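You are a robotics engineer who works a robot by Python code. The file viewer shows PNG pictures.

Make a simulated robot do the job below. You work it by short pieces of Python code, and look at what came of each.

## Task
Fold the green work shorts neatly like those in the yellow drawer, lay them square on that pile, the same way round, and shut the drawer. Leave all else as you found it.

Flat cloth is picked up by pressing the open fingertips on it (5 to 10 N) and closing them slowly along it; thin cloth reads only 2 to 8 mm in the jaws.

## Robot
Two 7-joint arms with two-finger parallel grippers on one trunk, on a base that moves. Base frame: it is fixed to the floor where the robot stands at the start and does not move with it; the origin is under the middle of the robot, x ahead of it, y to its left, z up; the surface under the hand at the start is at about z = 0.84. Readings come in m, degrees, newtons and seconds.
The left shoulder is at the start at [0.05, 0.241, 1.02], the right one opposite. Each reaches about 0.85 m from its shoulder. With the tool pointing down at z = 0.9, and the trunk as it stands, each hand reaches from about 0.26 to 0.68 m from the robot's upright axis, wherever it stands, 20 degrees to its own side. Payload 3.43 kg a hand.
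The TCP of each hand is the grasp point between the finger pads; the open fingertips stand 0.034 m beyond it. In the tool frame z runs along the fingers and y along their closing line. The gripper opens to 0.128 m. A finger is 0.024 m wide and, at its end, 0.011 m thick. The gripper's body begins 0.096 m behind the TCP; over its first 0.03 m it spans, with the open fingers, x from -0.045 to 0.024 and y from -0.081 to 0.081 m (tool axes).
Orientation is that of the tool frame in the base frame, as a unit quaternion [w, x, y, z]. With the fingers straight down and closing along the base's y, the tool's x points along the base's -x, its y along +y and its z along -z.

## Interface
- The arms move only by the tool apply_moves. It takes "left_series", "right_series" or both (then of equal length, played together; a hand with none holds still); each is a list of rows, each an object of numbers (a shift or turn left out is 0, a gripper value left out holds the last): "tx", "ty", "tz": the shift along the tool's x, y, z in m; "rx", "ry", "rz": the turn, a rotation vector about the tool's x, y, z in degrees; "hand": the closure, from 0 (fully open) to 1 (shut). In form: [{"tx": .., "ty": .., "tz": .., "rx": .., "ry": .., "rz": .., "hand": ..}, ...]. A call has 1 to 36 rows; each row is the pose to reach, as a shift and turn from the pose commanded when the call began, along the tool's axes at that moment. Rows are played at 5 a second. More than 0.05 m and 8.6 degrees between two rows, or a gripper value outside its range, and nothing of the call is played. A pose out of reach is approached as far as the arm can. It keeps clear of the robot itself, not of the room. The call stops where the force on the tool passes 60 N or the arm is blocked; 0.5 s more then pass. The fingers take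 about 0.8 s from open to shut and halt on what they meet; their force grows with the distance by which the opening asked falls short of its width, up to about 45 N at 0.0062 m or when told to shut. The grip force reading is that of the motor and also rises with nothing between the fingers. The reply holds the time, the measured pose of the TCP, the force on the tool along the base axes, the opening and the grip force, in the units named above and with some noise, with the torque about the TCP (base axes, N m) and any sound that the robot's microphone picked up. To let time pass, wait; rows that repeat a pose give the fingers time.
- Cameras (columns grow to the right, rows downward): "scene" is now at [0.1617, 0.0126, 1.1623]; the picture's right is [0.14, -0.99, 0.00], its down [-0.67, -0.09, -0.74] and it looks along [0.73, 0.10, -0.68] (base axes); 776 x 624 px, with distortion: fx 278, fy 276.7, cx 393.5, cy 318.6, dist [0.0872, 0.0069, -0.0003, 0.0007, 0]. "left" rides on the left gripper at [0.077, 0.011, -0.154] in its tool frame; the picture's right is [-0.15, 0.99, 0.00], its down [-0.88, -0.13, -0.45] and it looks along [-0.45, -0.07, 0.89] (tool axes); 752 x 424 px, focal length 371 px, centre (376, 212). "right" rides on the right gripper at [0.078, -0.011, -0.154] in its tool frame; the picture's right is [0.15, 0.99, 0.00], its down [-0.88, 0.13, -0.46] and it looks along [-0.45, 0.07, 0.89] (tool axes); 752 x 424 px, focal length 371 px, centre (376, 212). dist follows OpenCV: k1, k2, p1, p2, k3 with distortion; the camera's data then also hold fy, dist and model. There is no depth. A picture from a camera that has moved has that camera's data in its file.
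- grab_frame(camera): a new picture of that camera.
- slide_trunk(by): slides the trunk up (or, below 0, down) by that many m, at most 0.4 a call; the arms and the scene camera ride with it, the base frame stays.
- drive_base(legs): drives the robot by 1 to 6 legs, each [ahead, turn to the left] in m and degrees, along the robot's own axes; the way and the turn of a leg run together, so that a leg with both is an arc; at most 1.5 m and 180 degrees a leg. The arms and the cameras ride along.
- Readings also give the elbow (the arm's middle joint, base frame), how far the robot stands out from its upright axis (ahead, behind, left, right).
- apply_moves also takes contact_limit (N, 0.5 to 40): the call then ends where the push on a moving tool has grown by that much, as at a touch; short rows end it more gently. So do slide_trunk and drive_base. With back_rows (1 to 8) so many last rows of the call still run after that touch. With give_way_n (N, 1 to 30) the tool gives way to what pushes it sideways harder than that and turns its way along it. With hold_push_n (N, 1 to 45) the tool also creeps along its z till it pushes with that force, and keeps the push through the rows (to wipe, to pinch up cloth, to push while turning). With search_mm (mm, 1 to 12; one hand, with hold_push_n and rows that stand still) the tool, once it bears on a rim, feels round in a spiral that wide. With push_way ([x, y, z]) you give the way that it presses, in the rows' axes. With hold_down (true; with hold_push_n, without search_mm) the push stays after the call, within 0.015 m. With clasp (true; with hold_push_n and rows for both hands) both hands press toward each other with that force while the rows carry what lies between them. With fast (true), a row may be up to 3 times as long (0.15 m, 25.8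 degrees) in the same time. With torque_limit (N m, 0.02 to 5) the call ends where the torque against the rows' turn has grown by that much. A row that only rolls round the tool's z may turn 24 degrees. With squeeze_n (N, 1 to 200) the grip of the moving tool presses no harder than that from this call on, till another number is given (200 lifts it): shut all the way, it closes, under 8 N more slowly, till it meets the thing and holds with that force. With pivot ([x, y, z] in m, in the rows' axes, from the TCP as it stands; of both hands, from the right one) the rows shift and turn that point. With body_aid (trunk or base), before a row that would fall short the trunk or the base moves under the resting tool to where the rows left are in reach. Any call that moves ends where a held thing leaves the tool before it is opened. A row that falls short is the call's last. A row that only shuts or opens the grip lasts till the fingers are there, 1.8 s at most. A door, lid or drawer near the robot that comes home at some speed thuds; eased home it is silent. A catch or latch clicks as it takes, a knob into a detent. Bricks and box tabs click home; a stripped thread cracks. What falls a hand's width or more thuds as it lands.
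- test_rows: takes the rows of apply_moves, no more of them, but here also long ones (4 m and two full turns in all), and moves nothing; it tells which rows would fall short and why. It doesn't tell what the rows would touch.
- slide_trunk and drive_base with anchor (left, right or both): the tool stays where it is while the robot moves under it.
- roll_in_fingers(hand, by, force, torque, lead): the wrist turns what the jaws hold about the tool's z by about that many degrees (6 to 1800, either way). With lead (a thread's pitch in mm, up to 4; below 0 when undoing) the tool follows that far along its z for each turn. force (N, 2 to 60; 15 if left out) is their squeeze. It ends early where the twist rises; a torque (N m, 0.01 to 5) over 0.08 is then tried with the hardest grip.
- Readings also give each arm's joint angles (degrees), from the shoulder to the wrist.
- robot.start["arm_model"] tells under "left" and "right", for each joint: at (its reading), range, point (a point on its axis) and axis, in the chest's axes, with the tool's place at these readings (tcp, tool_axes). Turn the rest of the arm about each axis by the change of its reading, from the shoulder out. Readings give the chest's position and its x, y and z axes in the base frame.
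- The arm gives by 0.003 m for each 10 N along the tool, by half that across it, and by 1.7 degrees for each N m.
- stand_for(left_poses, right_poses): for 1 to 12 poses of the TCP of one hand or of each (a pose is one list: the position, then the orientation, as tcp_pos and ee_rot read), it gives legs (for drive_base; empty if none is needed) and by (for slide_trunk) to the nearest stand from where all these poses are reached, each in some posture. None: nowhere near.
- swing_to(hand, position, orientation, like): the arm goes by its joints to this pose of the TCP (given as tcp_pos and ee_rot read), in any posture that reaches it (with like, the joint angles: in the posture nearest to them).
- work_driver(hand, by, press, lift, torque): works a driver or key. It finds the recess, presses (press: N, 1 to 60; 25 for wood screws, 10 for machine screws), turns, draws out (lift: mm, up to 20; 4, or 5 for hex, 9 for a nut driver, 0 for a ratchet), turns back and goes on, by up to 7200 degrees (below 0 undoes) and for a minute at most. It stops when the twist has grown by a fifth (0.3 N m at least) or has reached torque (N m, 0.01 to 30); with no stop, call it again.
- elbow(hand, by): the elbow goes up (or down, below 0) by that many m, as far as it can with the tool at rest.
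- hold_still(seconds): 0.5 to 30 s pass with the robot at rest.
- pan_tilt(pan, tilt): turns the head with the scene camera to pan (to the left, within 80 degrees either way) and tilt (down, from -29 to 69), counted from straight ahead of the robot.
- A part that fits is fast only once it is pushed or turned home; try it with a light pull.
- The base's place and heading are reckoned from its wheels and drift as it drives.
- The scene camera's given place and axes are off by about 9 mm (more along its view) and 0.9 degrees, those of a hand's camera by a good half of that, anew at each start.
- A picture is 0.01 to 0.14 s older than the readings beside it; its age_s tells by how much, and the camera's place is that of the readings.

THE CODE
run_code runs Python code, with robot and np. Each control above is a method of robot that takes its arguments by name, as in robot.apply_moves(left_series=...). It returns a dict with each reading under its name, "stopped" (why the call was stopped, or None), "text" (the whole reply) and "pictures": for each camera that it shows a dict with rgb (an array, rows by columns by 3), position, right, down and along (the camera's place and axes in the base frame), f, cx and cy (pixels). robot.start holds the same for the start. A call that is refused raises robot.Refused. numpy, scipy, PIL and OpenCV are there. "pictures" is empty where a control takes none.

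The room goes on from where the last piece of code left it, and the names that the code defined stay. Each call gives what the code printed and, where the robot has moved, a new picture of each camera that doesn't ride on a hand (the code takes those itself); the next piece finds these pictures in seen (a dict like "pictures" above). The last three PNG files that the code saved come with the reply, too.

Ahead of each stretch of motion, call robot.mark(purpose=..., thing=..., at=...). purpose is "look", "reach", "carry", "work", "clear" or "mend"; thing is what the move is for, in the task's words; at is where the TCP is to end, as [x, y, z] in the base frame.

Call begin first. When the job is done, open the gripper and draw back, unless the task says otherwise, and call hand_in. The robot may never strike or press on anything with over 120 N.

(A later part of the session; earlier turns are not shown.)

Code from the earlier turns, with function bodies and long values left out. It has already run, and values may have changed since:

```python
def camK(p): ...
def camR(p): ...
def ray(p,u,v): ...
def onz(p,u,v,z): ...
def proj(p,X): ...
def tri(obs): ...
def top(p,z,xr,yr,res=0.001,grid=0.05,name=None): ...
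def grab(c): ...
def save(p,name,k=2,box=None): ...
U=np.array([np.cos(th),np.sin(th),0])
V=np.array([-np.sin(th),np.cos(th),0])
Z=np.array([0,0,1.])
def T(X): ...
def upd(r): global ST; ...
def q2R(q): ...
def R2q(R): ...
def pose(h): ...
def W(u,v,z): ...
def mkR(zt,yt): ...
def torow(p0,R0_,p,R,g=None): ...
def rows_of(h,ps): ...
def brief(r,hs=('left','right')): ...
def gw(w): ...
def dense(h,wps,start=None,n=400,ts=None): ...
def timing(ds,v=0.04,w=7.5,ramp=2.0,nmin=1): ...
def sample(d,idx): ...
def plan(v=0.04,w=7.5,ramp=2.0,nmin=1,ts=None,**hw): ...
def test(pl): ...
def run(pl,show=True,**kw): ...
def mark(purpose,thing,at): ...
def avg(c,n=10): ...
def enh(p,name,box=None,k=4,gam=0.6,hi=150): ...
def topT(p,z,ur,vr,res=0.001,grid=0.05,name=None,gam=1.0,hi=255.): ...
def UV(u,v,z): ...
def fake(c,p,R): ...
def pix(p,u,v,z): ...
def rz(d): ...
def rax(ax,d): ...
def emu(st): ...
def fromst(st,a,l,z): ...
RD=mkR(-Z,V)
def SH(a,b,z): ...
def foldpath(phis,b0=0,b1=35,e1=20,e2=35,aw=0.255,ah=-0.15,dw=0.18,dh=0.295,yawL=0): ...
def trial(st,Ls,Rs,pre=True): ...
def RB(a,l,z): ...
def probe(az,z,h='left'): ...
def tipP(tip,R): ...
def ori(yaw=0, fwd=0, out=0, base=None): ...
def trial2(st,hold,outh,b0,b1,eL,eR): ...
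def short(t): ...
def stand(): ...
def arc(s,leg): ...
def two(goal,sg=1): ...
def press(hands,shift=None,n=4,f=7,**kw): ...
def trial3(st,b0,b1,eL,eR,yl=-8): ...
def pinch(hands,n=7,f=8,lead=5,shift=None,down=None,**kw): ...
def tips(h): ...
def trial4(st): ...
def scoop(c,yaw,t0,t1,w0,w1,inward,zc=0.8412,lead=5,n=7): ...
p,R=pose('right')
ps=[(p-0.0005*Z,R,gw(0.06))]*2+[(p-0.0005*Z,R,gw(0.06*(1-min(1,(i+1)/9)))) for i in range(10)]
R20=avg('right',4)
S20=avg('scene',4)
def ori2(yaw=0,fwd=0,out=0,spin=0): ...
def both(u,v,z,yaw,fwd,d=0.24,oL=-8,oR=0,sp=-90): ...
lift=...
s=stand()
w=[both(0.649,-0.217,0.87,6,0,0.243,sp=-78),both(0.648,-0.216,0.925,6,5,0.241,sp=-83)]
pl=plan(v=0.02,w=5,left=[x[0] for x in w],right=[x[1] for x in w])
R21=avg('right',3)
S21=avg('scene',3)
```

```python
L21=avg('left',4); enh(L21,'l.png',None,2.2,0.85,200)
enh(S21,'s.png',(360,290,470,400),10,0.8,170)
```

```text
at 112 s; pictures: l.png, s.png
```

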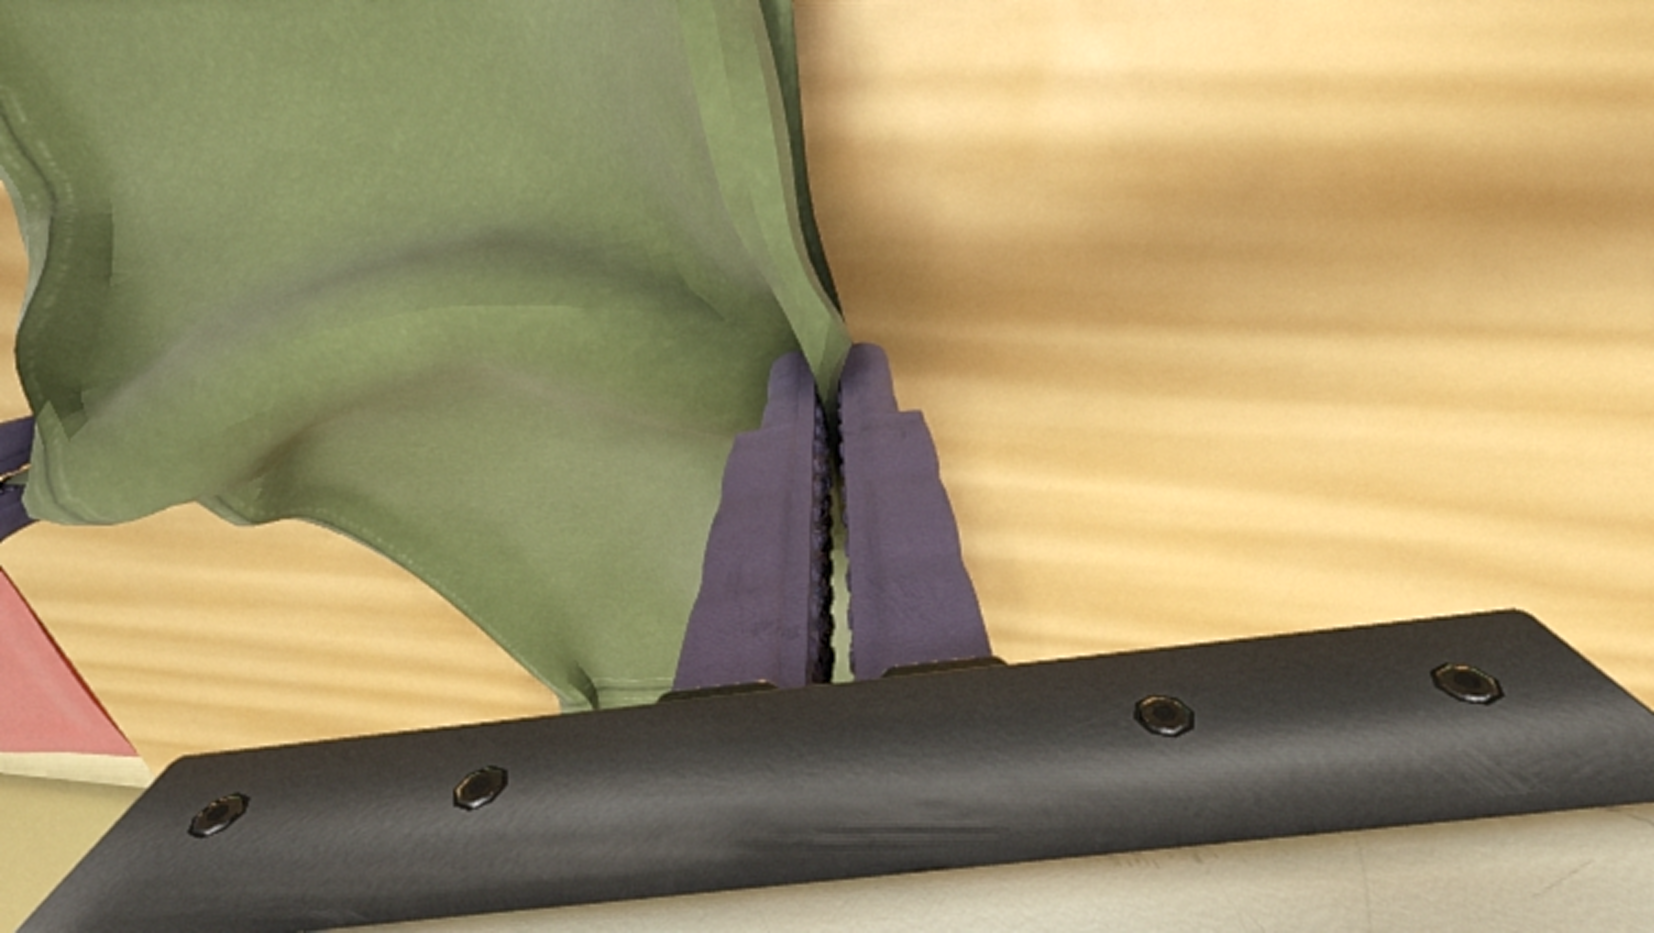

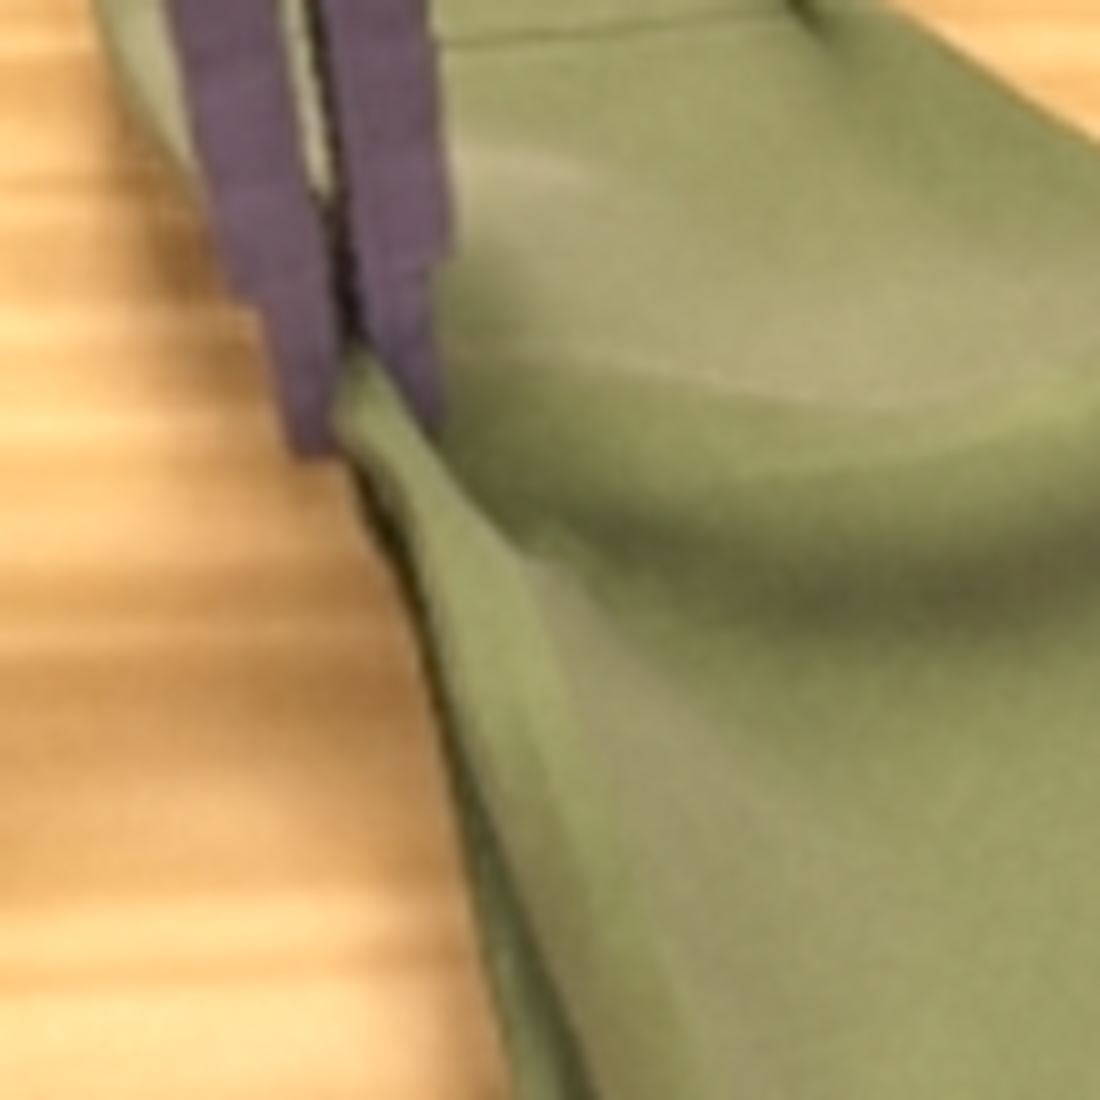

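```python
w=[both(0.646,-0.211,0.985,5,12,0.251,sp=-86),both(0.635,-0.20,1.05,3,22,0.256),both(0.595,-0.185,1.092,0,32,0.256)]
pl=plan(v=0.022,w=5,left=[x[0] for x in w],right=[x[1] for x in w])
t=test(pl);print(t)
if 'every row' in t:
    mark('work','green work shorts, cross fold',w[-1][1][0])
    r=run(pl); print(tips('left'),tips('right'))
    R22=avg('right',3); enh(R22,'r.png',None,1.6,0.8,160);L22=avg('left',3); enh(L22,'l.png',None,1.6,0.85,200)
    S22=avg('scene',3); enh(S22,'s.png',(300,150,660,470),4,0.85,190)
```

```text
every row is in reach
rows 12
t 114.9 stopped None base [0.1336, -0.0041, -1.8] chest z 1.1199
  left T [ 0.5768 -0.0534  1.1204] F [0.0, -3.1, -1.3] w 0.0041 gf 45.1 q [139.6, 28.7, -103.1, 114.6, -78.6, 80.3, -81.0] el [0.4497 0.2748 1.331 ]
  right T [ 0.5766 -0.3121  1.1203] F [0.8, 3.3, 1.9] w 0.0029 gf 45.0 q [105.0, 44.7, -69.3, 109.7, -95.0, 96.0, -39.0] el [ 0.2928 -0.5301  1.187 ]
left joints allow a turn about the tool's z of: [90.0, -270.0]  |right joints allow a turn about the tool's z of: [210.0, -130.0]
[ 0.5948 -0.0574  1.0918] [ 0.5947 -0.3122  1.0916]
at 116 s; pictures: scene, r.png, l.png, s.png
```

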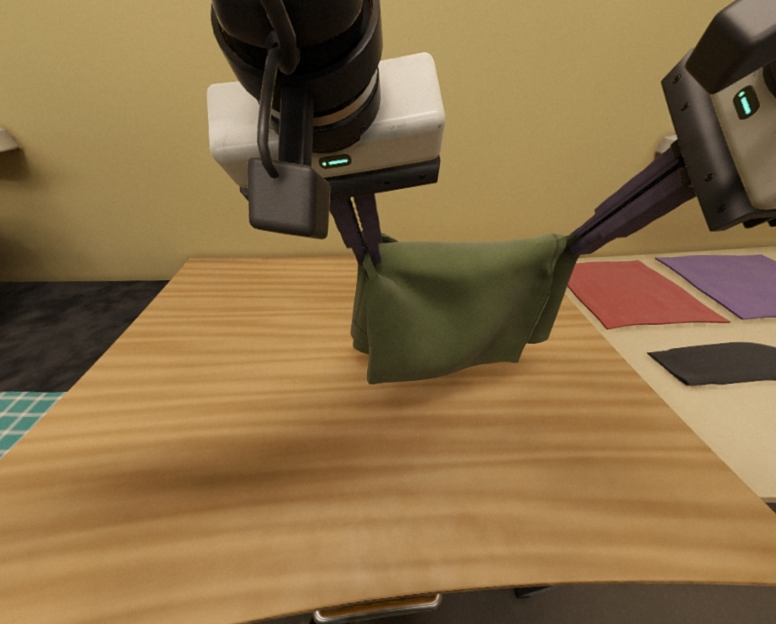

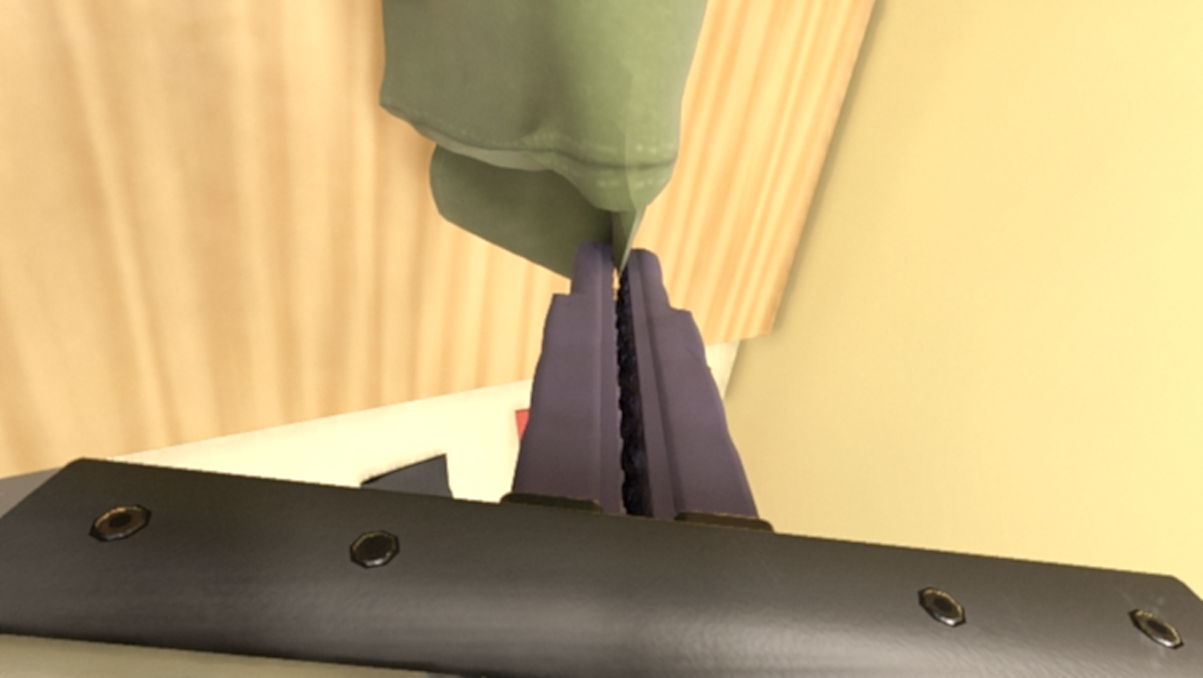

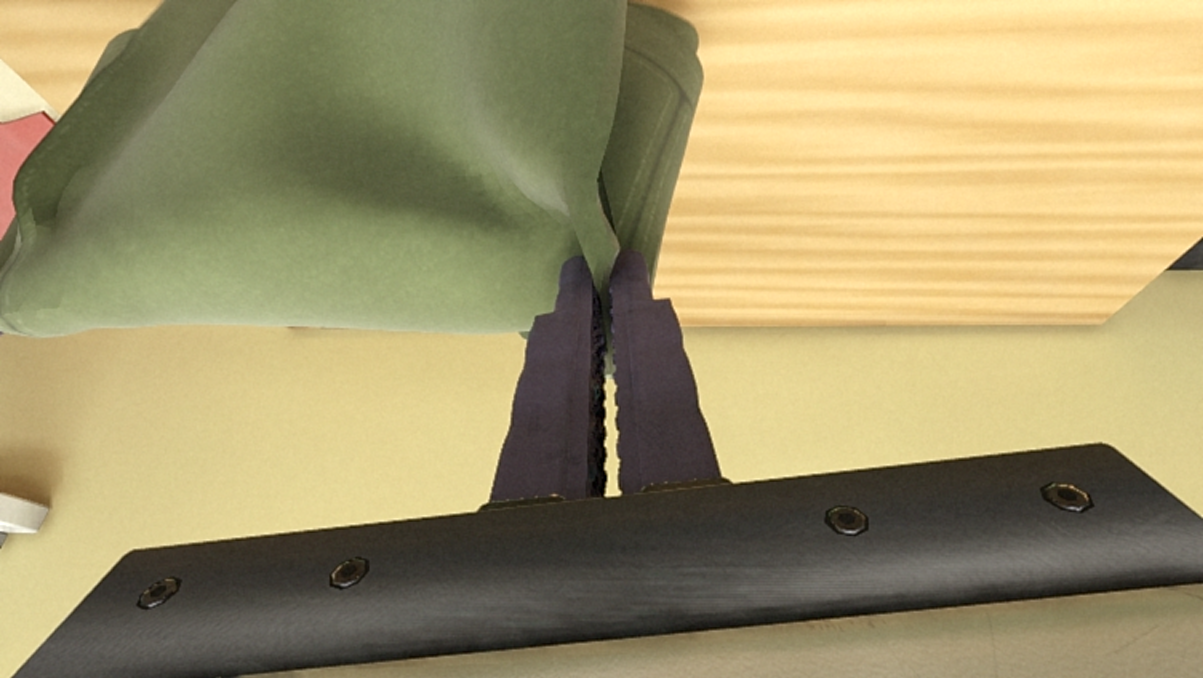

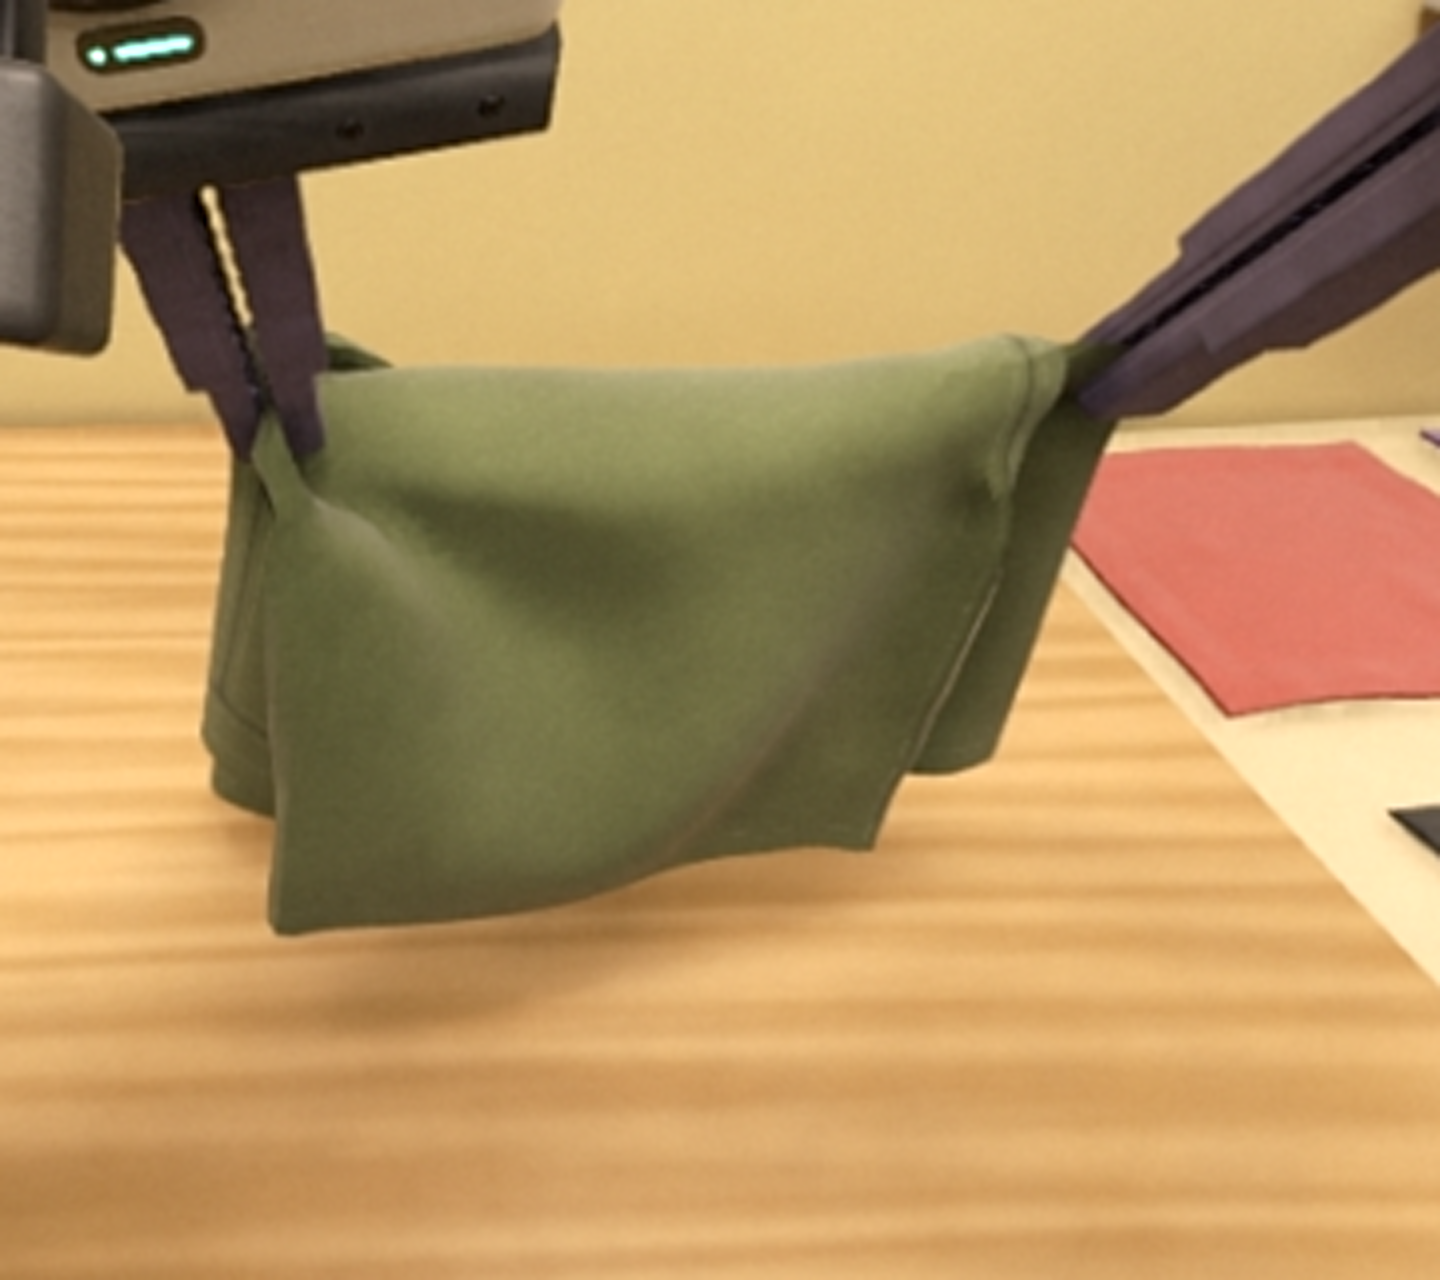

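```python
for uv,u0 in [((353,348),0.62),((369,383),0.56),((519,362),0.58),((540,343),0.63)]:
    o,d=ray(S22,*uv); print(T(o+d*(u0-o@U)/(d@U)))
w=both(0.59,-0.185,1.092,0,33,0.251)
mark('carry','green work shorts',both(0.305,-0.185,0.865,0,35)[1][0])
r=run({'left':[w[0]+(1.0,)],'right':[w[1]+(1.0,)]})
r=upd(robot.drive_base(legs=[[-0.19,13.6]],anchor='both')); brief(r); print(stand(),tips('left'),tips('right'))
S23=avg('scene',3); enh(S23,'s.png',(380,170,680,420),5,0.85,190)
R23=avg('right',3); enh(R23,'r.png',None,1.6,0.8,160);L23=avg('left',3); enh(L23,'l.png',None,1.6,0.85,200)
```

```text
[ 0.62   -0.0206  0.8969]
[ 0.56   -0.045   0.8756]
[ 0.58   -0.3059  0.8739]
[ 0.63   -0.3722  0.8613]
rows 1
t 117.6 stopped None base [0.1336, -0.0041, -1.8] chest z 1.1206
  left T [ 0.5713 -0.0552  1.1201] F [1.0, -0.4, -0.4] w 0.0041 gf 45.2 q [141.2, 27.7, -104.0, 116.0, -78.7, 79.5, -79.1] el [0.4448 0.2708 1.339 ]
  right T [ 0.5707 -0.3109  1.1213] F [0.1, 1.6, -0.5] w 0.0029 gf 44.9 q [104.8, 45.7, -68.7, 111.2, -94.4, 95.6, -38.8] el [ 0.289  -0.5334  1.186 ]
left joints allow a turn about the tool's z of: [90.0, -260.0]  |right joints allow a turn about the tool's z of: [210.0, -130.0]
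t 122.3 stopped None base [-0.0514, -0.0204, 11.9] chest z 1.121
  left T [ 0.5736 -0.0556  1.1202] F [0.5, 1.2, -0.5] w 0.0041 gf 44.9 q [120.6, -0.7, -103.1, 57.4, -81.6, 72.3, -118.7] el [0.2652 0.2082 1.275 ]
  right T [ 0.5736 -0.3112  1.1213] F [1.3, 5.0, 0.2] w 0.0029 gf 44.9 q [102.8, 45.0, -72.3, 79.7, -104.3, 90.4, -57.9] el [ 0.2224 -0.4561  1.178 ]
[-0.0545 -0.0095  0.1   ] [ 0.5921 -0.0592  1.0919] [ 0.5921 -0.3111  1.0928]
at 124 s; pictures: scene, s.png, r.png, l.png
```

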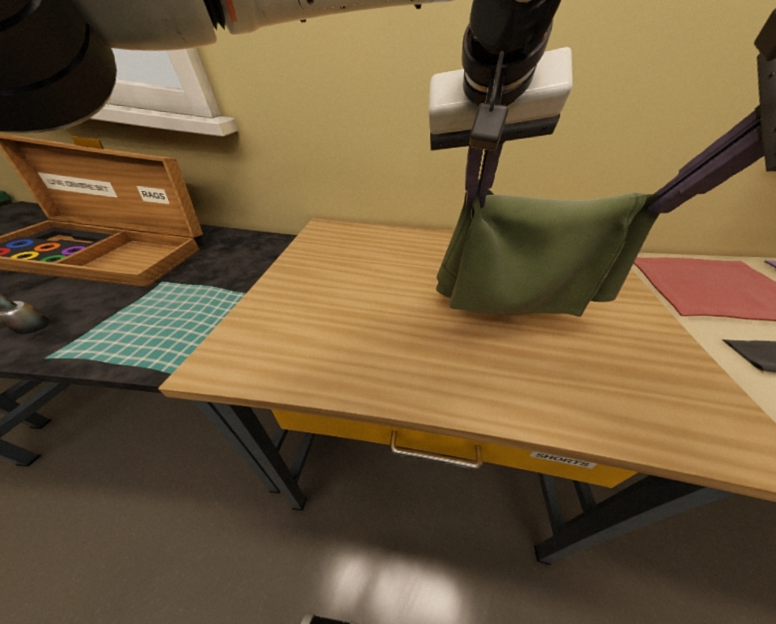

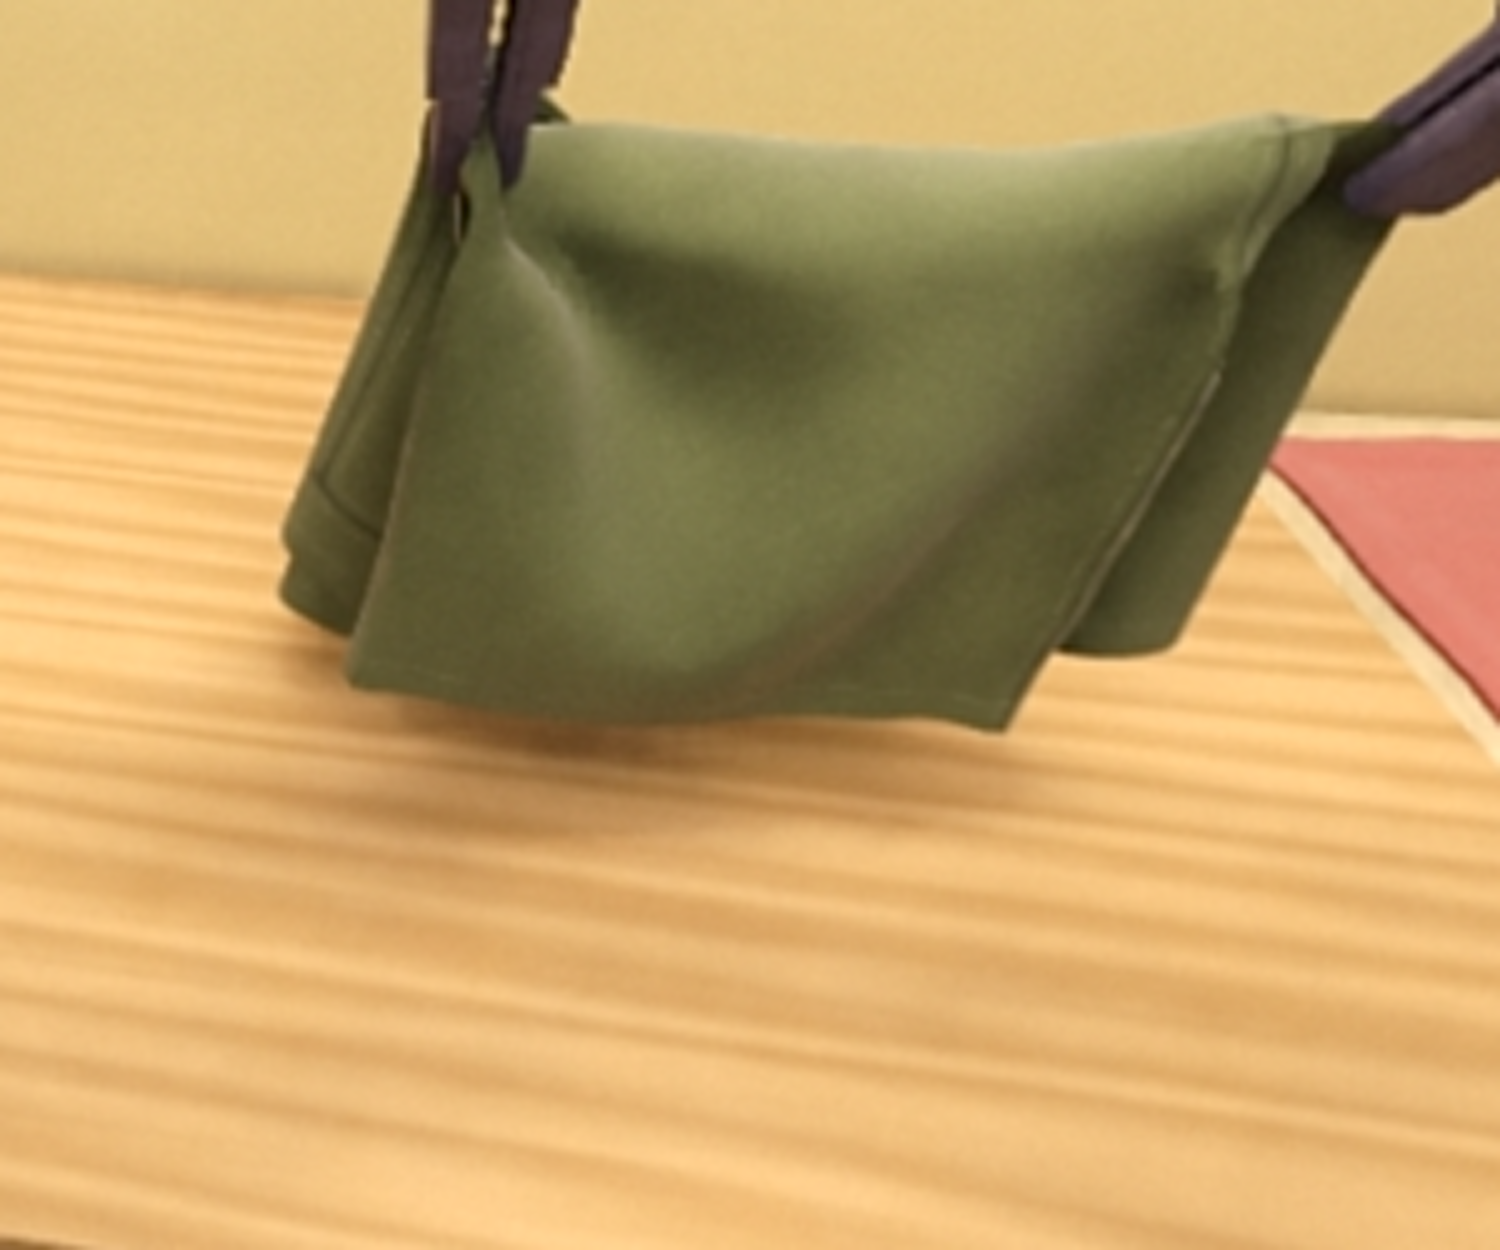

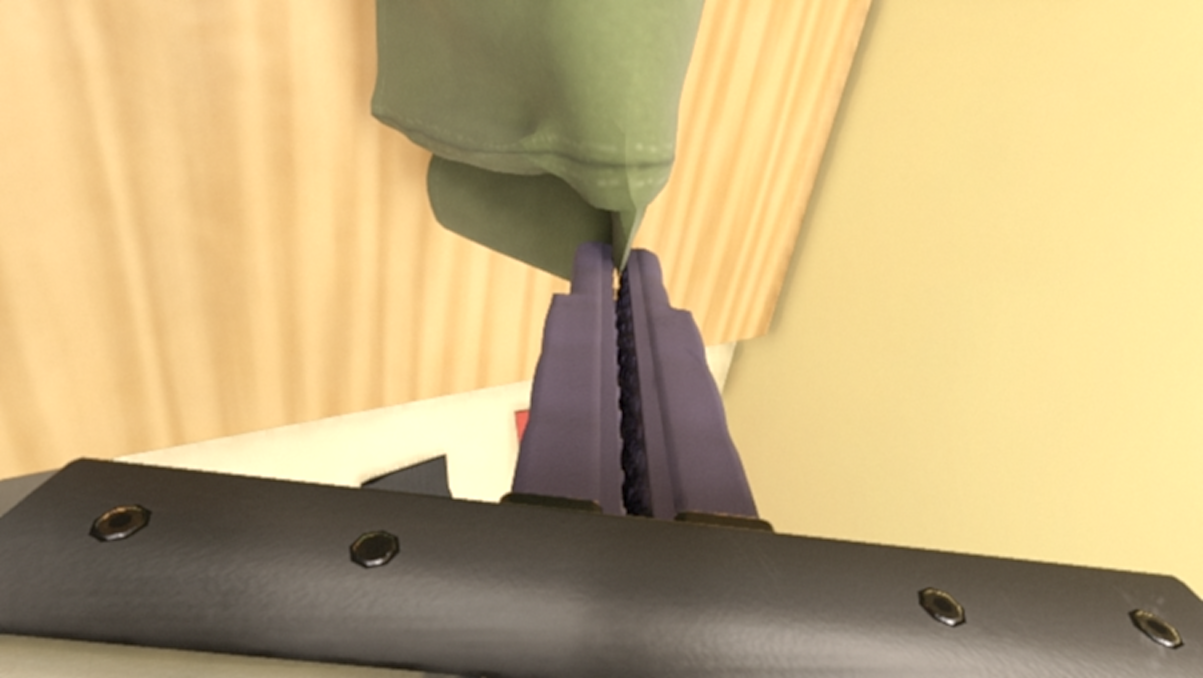

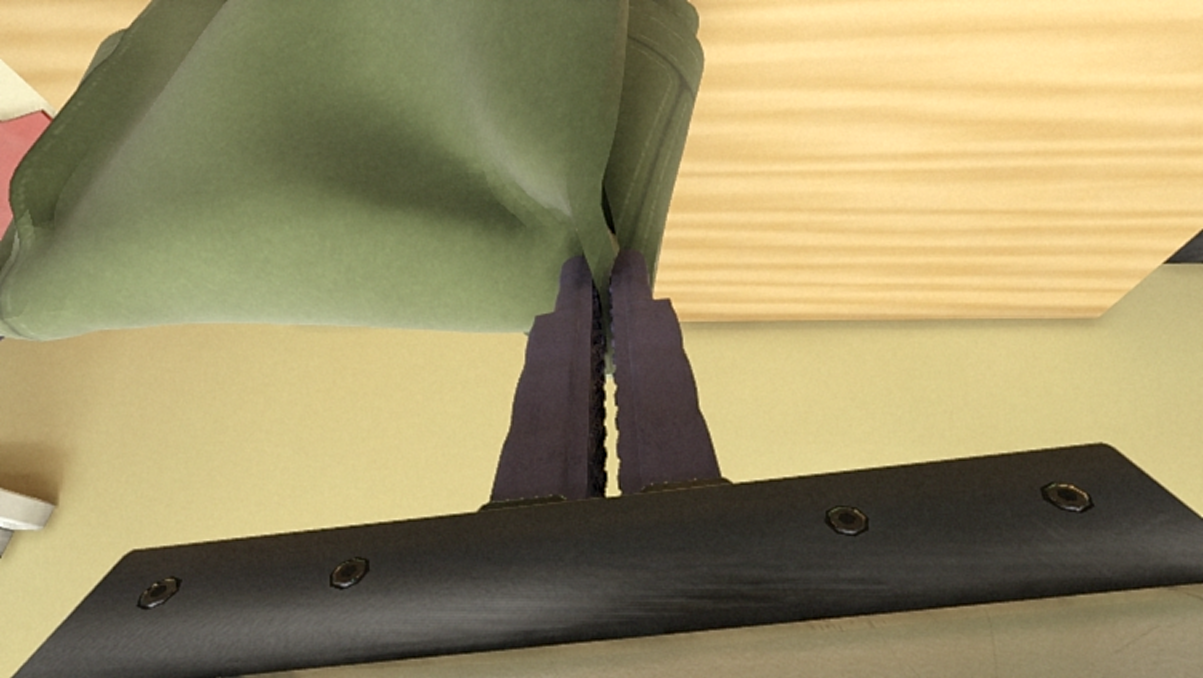

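```python
w=[both(0.565,-0.185,1.066,0,34,0.252),both(0.50,-0.185,1.01,0,35,0.253),both(0.44,-0.185,0.945,0,36,0.254),both(0.392,-0.185,0.875,0,36,0.254)]
pl=plan(v=0.026,w=5,left=[x[0] for x in w],right=[x[1] for x in w])
t=test(pl);print(t)
if 'every row' in t:
    mark('work','green work shorts, cross fold',w[-1][1][0])
    r=run(pl); print(tips('left'),tips('right'))
    S24=avg('scene',3); enh(S24,'s.png',(400,250,740,470),4.5,0.85,190)
    R24=avg('right',3); enh(R24,'r.png',None,1.6,0.8,160);L24=avg('left',3); enh(L24,'l.png',None,1.6,0.85,200)
```

```text
every row is in reach
rows 14
t 126.7 stopped None base [-0.0515, -0.0204, 11.9] chest z 1.1214
  left T [ 0.3714 -0.0546  0.9025] F [1.8, -1.9, 1.7] w 0.0041 gf 45.2 q [117.1, 1.2, -117.0, 117.3, -115.4, 65.5, -51.8] el [0.2768 0.22   1.255 ]
  right T [ 0.372  -0.3113  0.9022] F [1.8, 4.8, 2.5] w 0.0029 gf 45.5 q [74.2, 82.0, -80.6, 140.2, -128.2, 69.9, -25.6] el [ 0.0586 -0.5557  1.108 ]
left joints allow a turn about the tool's z of: [130.0, -270.0]  |right joints allow a turn about the tool's z of: [200.0, -140.0]
[ 0.3914 -0.0584  0.8753] [ 0.392  -0.3112  0.8747]
at 127 s; pictures: scene, s.png, r.png, l.png
```

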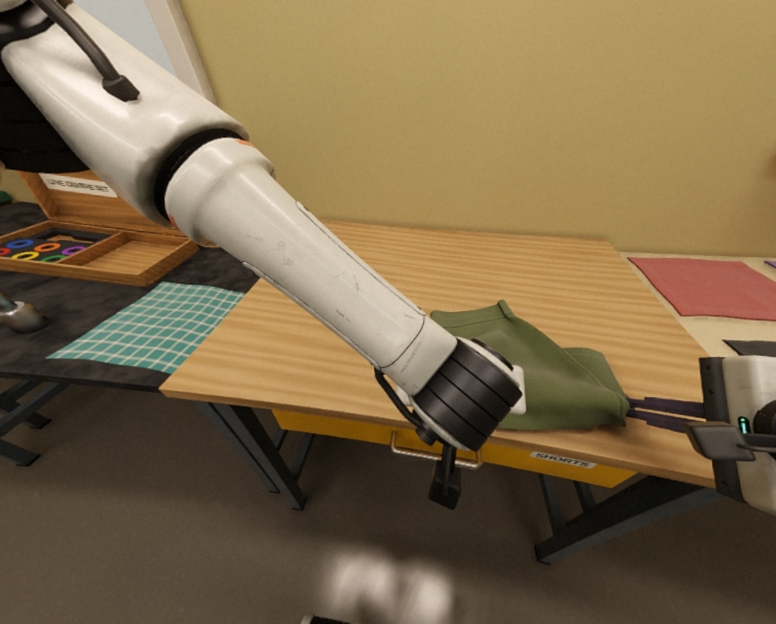

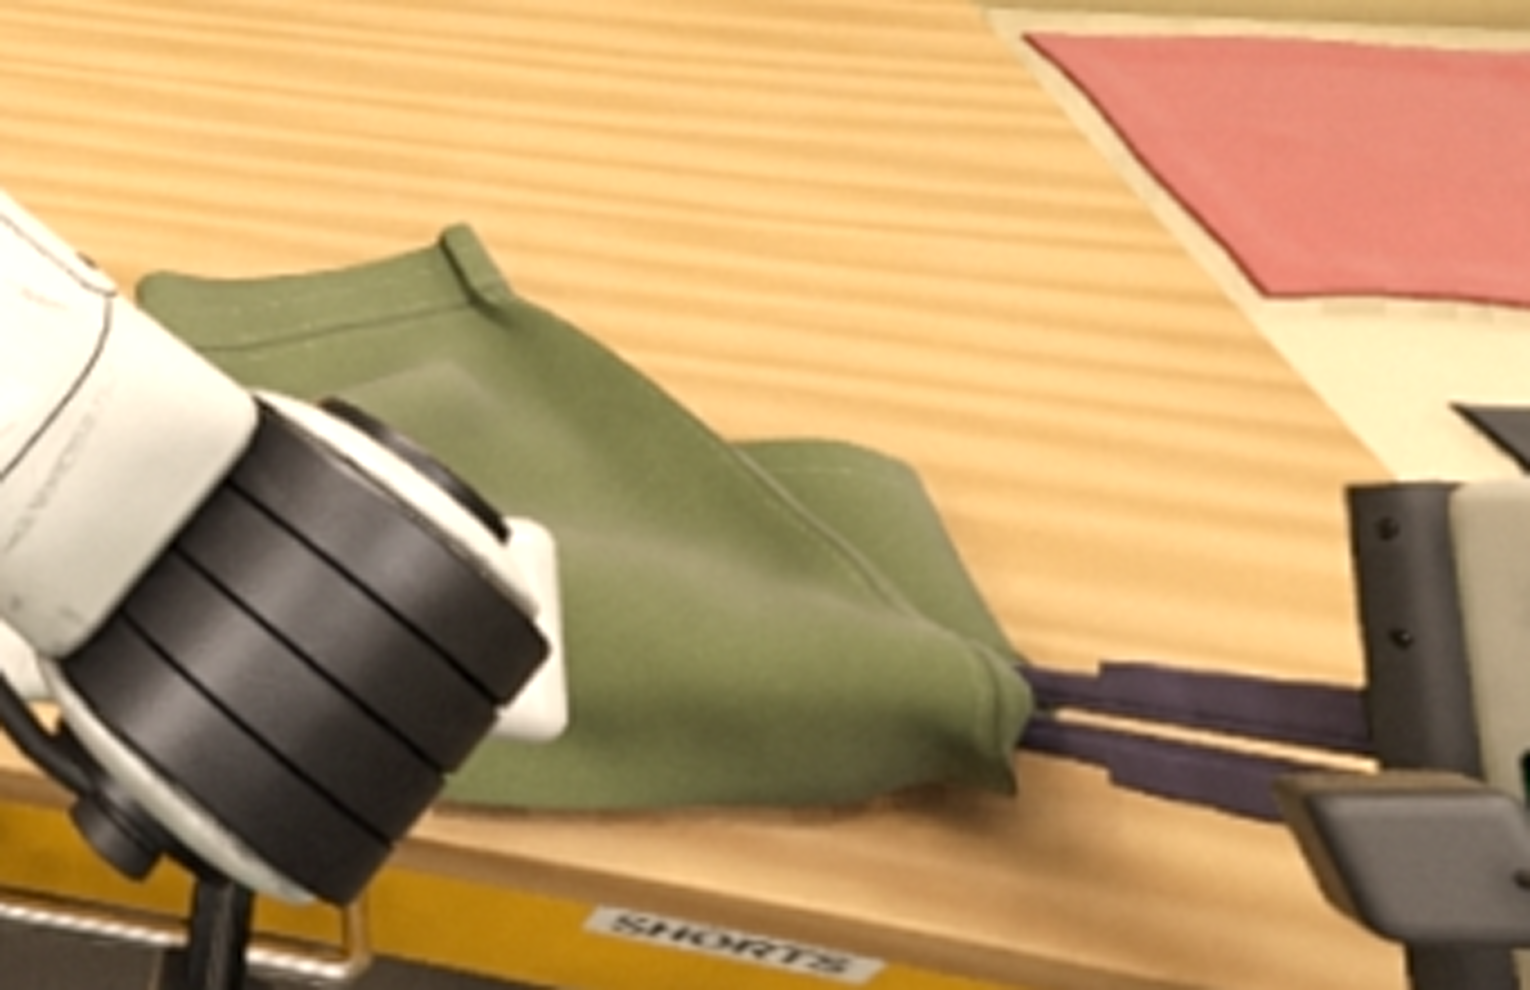

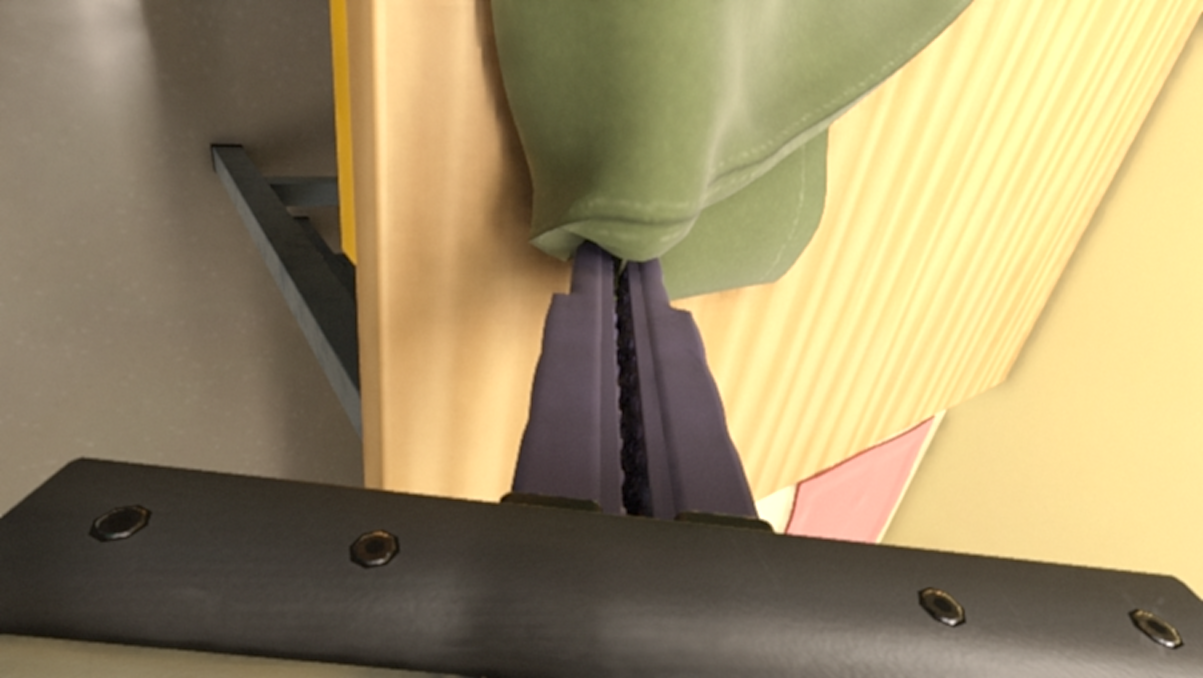

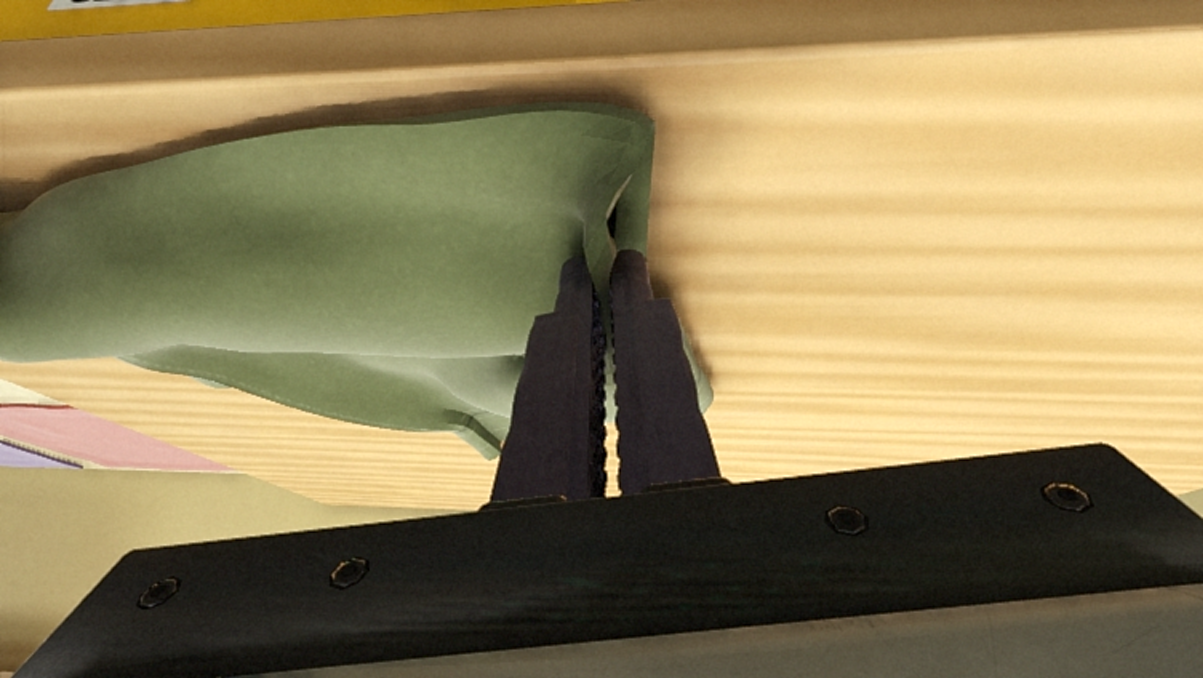

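```python
print([T(onz(S24,u,v,0.84)) for u,v in [(165,391),(400,421),(600,451),(690,464)]])
print([T(onz(L24,u/1.6,v/1.6,0.84)) for u,v in [(0,89),(600,54),(1200,27)]],[T(onz(R24,u/1.6,v/1.6,0.84)) for u,v in [(372,0),(383,480)]])
topT(S24,0.85,(0.26,0.72),(-0.42,0.06),0.0005,name='c.png',gam=0.85,hi=190)
print('front L',T(onz(L24,600/1.6,103/1.6,0.85)),T(onz(L24,654/1.6,122/1.6,0.85)),'front R',T(onz(R24,493/1.6,10/1.6,0.85)),T(onz(R24,532/1.6,240/1.6,0.86)))
```

```text
[array([0.3338, 0.4208, 0.84  ]), array([0.3265, 0.0226, 0.84  ]), array([ 0.3284, -0.263 ,  0.84  ]), array([ 0.3329, -0.3668,  0.84  ])]
[array([ 0.3238, -0.2395,  0.84  ]), array([ 0.3256, -0.0537,  0.84  ]), array([0.3293, 0.0934, 0.84  ])] [array([ 0.3286, -0.2342,  0.84  ]), array([ 0.3286, -0.3965,  0.84  ])]
front L [ 0.3332 -0.0541  0.85  ] [ 0.3409 -0.0396  0.85  ] front R [ 0.3583 -0.2317  0.85  ] [ 0.3721 -0.2958  0.86  ]
at 127 s; pictures: c.png
```

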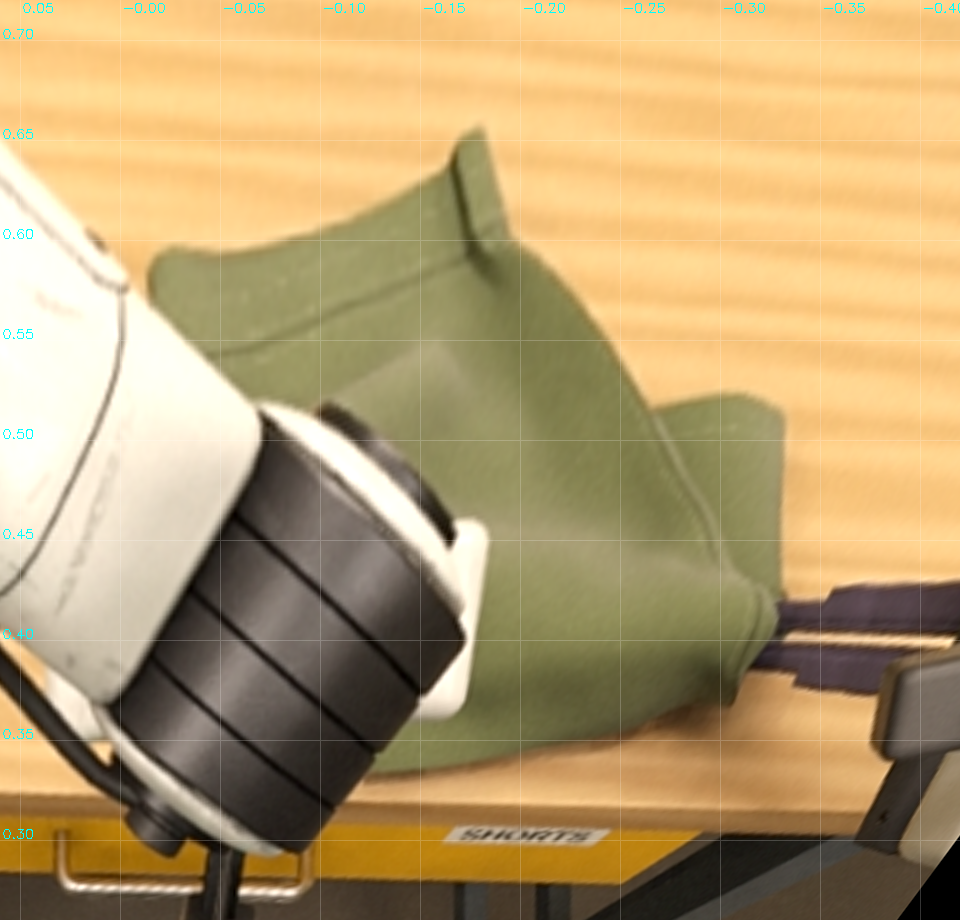

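```python
w=[both(0.355,-0.185,0.868,0,52,0.254,oL=-6),both(0.312,-0.185,0.860,0,72,0.254,oL=-4)]
for ur in (-0.27,-0.29):
    e=emu((ur,-0.01,0,0))
    print(ur,short(robot.test_rows(left_series=rows_of('left',[e(*pose('left'))]+[e(*x[0]) for x in w]),right_series=rows_of('right',[e(*pose('right'))]+[e(*x[1]) for x in w]))['text']))
for x in w[-1]:
    p,R=x; print(T(p),[T(p+R.apply(q)) for q in ([0.1,0,-0.16],[0.024,0.1,-0.1],[0.024,-0.1,-0.1],[-0.045,0.1,-0.1],[-0.045,-0.1,-0.1])])
```

```text
-0.27 right hand would fall short: row 3 (row 3: joint 5 at its end (1 is at the shoulder); short by 0.035 m and 14.0 degrees
-0.29 right hand would fall short: row 3 (row 3: joint 5 at its end (1 is at the shoulder); short by 0.032 m and 13.0 degrees
[ 0.2797 -0.0573  0.8705] [array([ 0.0966, -0.0605,  0.8249]), array([0.1771, 0.0431, 0.8716]), array([ 0.1771, -0.1565,  0.8855]), array([0.1985, 0.0476, 0.937 ]), array([ 0.1985, -0.1519,  0.951 ])]
[ 0.2797 -0.312   0.8705] [array([ 0.1275, -0.212 ,  0.9199]), array([ 0.2155, -0.288 ,  0.9965]), array([ 0.1537, -0.288 ,  0.8063]), array([ 0.2155, -0.357 ,  0.9965]), array([ 0.1537, -0.357 ,  0.8063])]
at 127 s; pictures: scene
```

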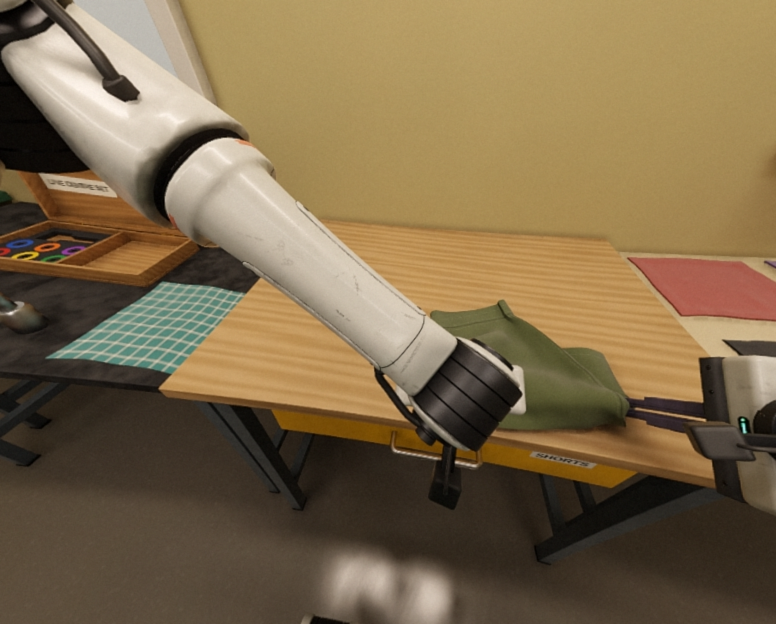

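```python
wl=[both(0.355,-0.185,0.868,0,55,0.254,oL=-6)[0],both(0.312,-0.185,0.858,0,75,0.254,oL=-4)[0]]
wr=[both(0.355,-0.185,0.868,0,46,0.254)[1],both(0.312,-0.185,0.856,0,55,0.254)[1]]
e=emu((-0.26,-0.01,0,0))
t=short(robot.test_rows(left_series=rows_of('left',[e(*pose('left'))]+[e(*x) for x in wl]),right_series=rows_of('right',[e(*pose('right'))]+[e(*x) for x in wr]))['text']);print(t)
if 'every row' in t:
    mark('carry','green work shorts',wr[-1][0])
    r=upd(robot.drive_base(legs=[[-0.205,0]],anchor='both')); brief(r); print(stand(),tips('left'),tips('right'))
    pl=plan(v=0.018,w=6,ts=[0,1,2],left=wl,right=wr)
    t=test(pl);print(t)
    if 'every row' in t:
        r=run(pl); print(tips('left'),tips('right'))
    S25=avg('scene',3); topT(S25,0.85,(0.24,0.72),(-0.42,0.06),0.0005,name='c.png',gam=0.85,hi=190)
    R25=avg('right',3); enh(R25,'r.png',None,1.6,0.8,160);L25=avg('left',3); enh(L25,'l.png',None,1.6,0.85,200)
```

```text
every row is in reach
t 131.3 stopped None base [-0.2449, -0.061, 11.8] chest z 1.1213
  left T [ 0.3762 -0.0556  0.9023] F [0.0, -1.3, 0.9] w 0.0041 gf 44.6 q [106.1, 0.3, -120.1, 73.7, -102.7, 50.2, -92.8] el [0.0979 0.2145 1.198 ]
  right T [ 0.3765 -0.3124  0.9027] F [0.5, 3.7, 0.4] w 0.0029 gf 45.4 q [80.5, 53.4, -81.8, 93.7, -120.3, 64.0, -44.7] el [-0.0052 -0.4893  1.091 ]
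[-0.2522 -0.0096  0.    ] [ 0.3962 -0.0594  0.8751] [ 0.3964 -0.3124  0.8752]
every row is in reach
rows 9
t 133.7 stopped None base [-0.2449, -0.061, 11.8] chest z 1.1223
  left T [ 0.2788 -0.0583  0.8667] F [1.3, 0.0, 1.9] w 0.0039 gf 44.5 q [97.6, -13.1, -135.2, 98.7, -156.2, 90.1, -36.4] el [0.095  0.1467 1.148 ]
  right T [ 0.2841 -0.3117  0.8755] F [3.3, 5.6, 0.4] w 0.0029 gf 45.4 q [63.8, 71.4, -83.6, 124.3, -161.1, 54.6, -13.3] el [-0.0962 -0.5387  1.072 ]
left joints allow a turn about the tool's z of: [20.0, -210.0]  |right joints allow a turn about the tool's z of: [250.0, -170.0]
[ 0.3116 -0.0591  0.858 ] [ 0.3118 -0.3116  0.8558]
at 134 s; pictures: scene, c.png, r.png, l.png
```

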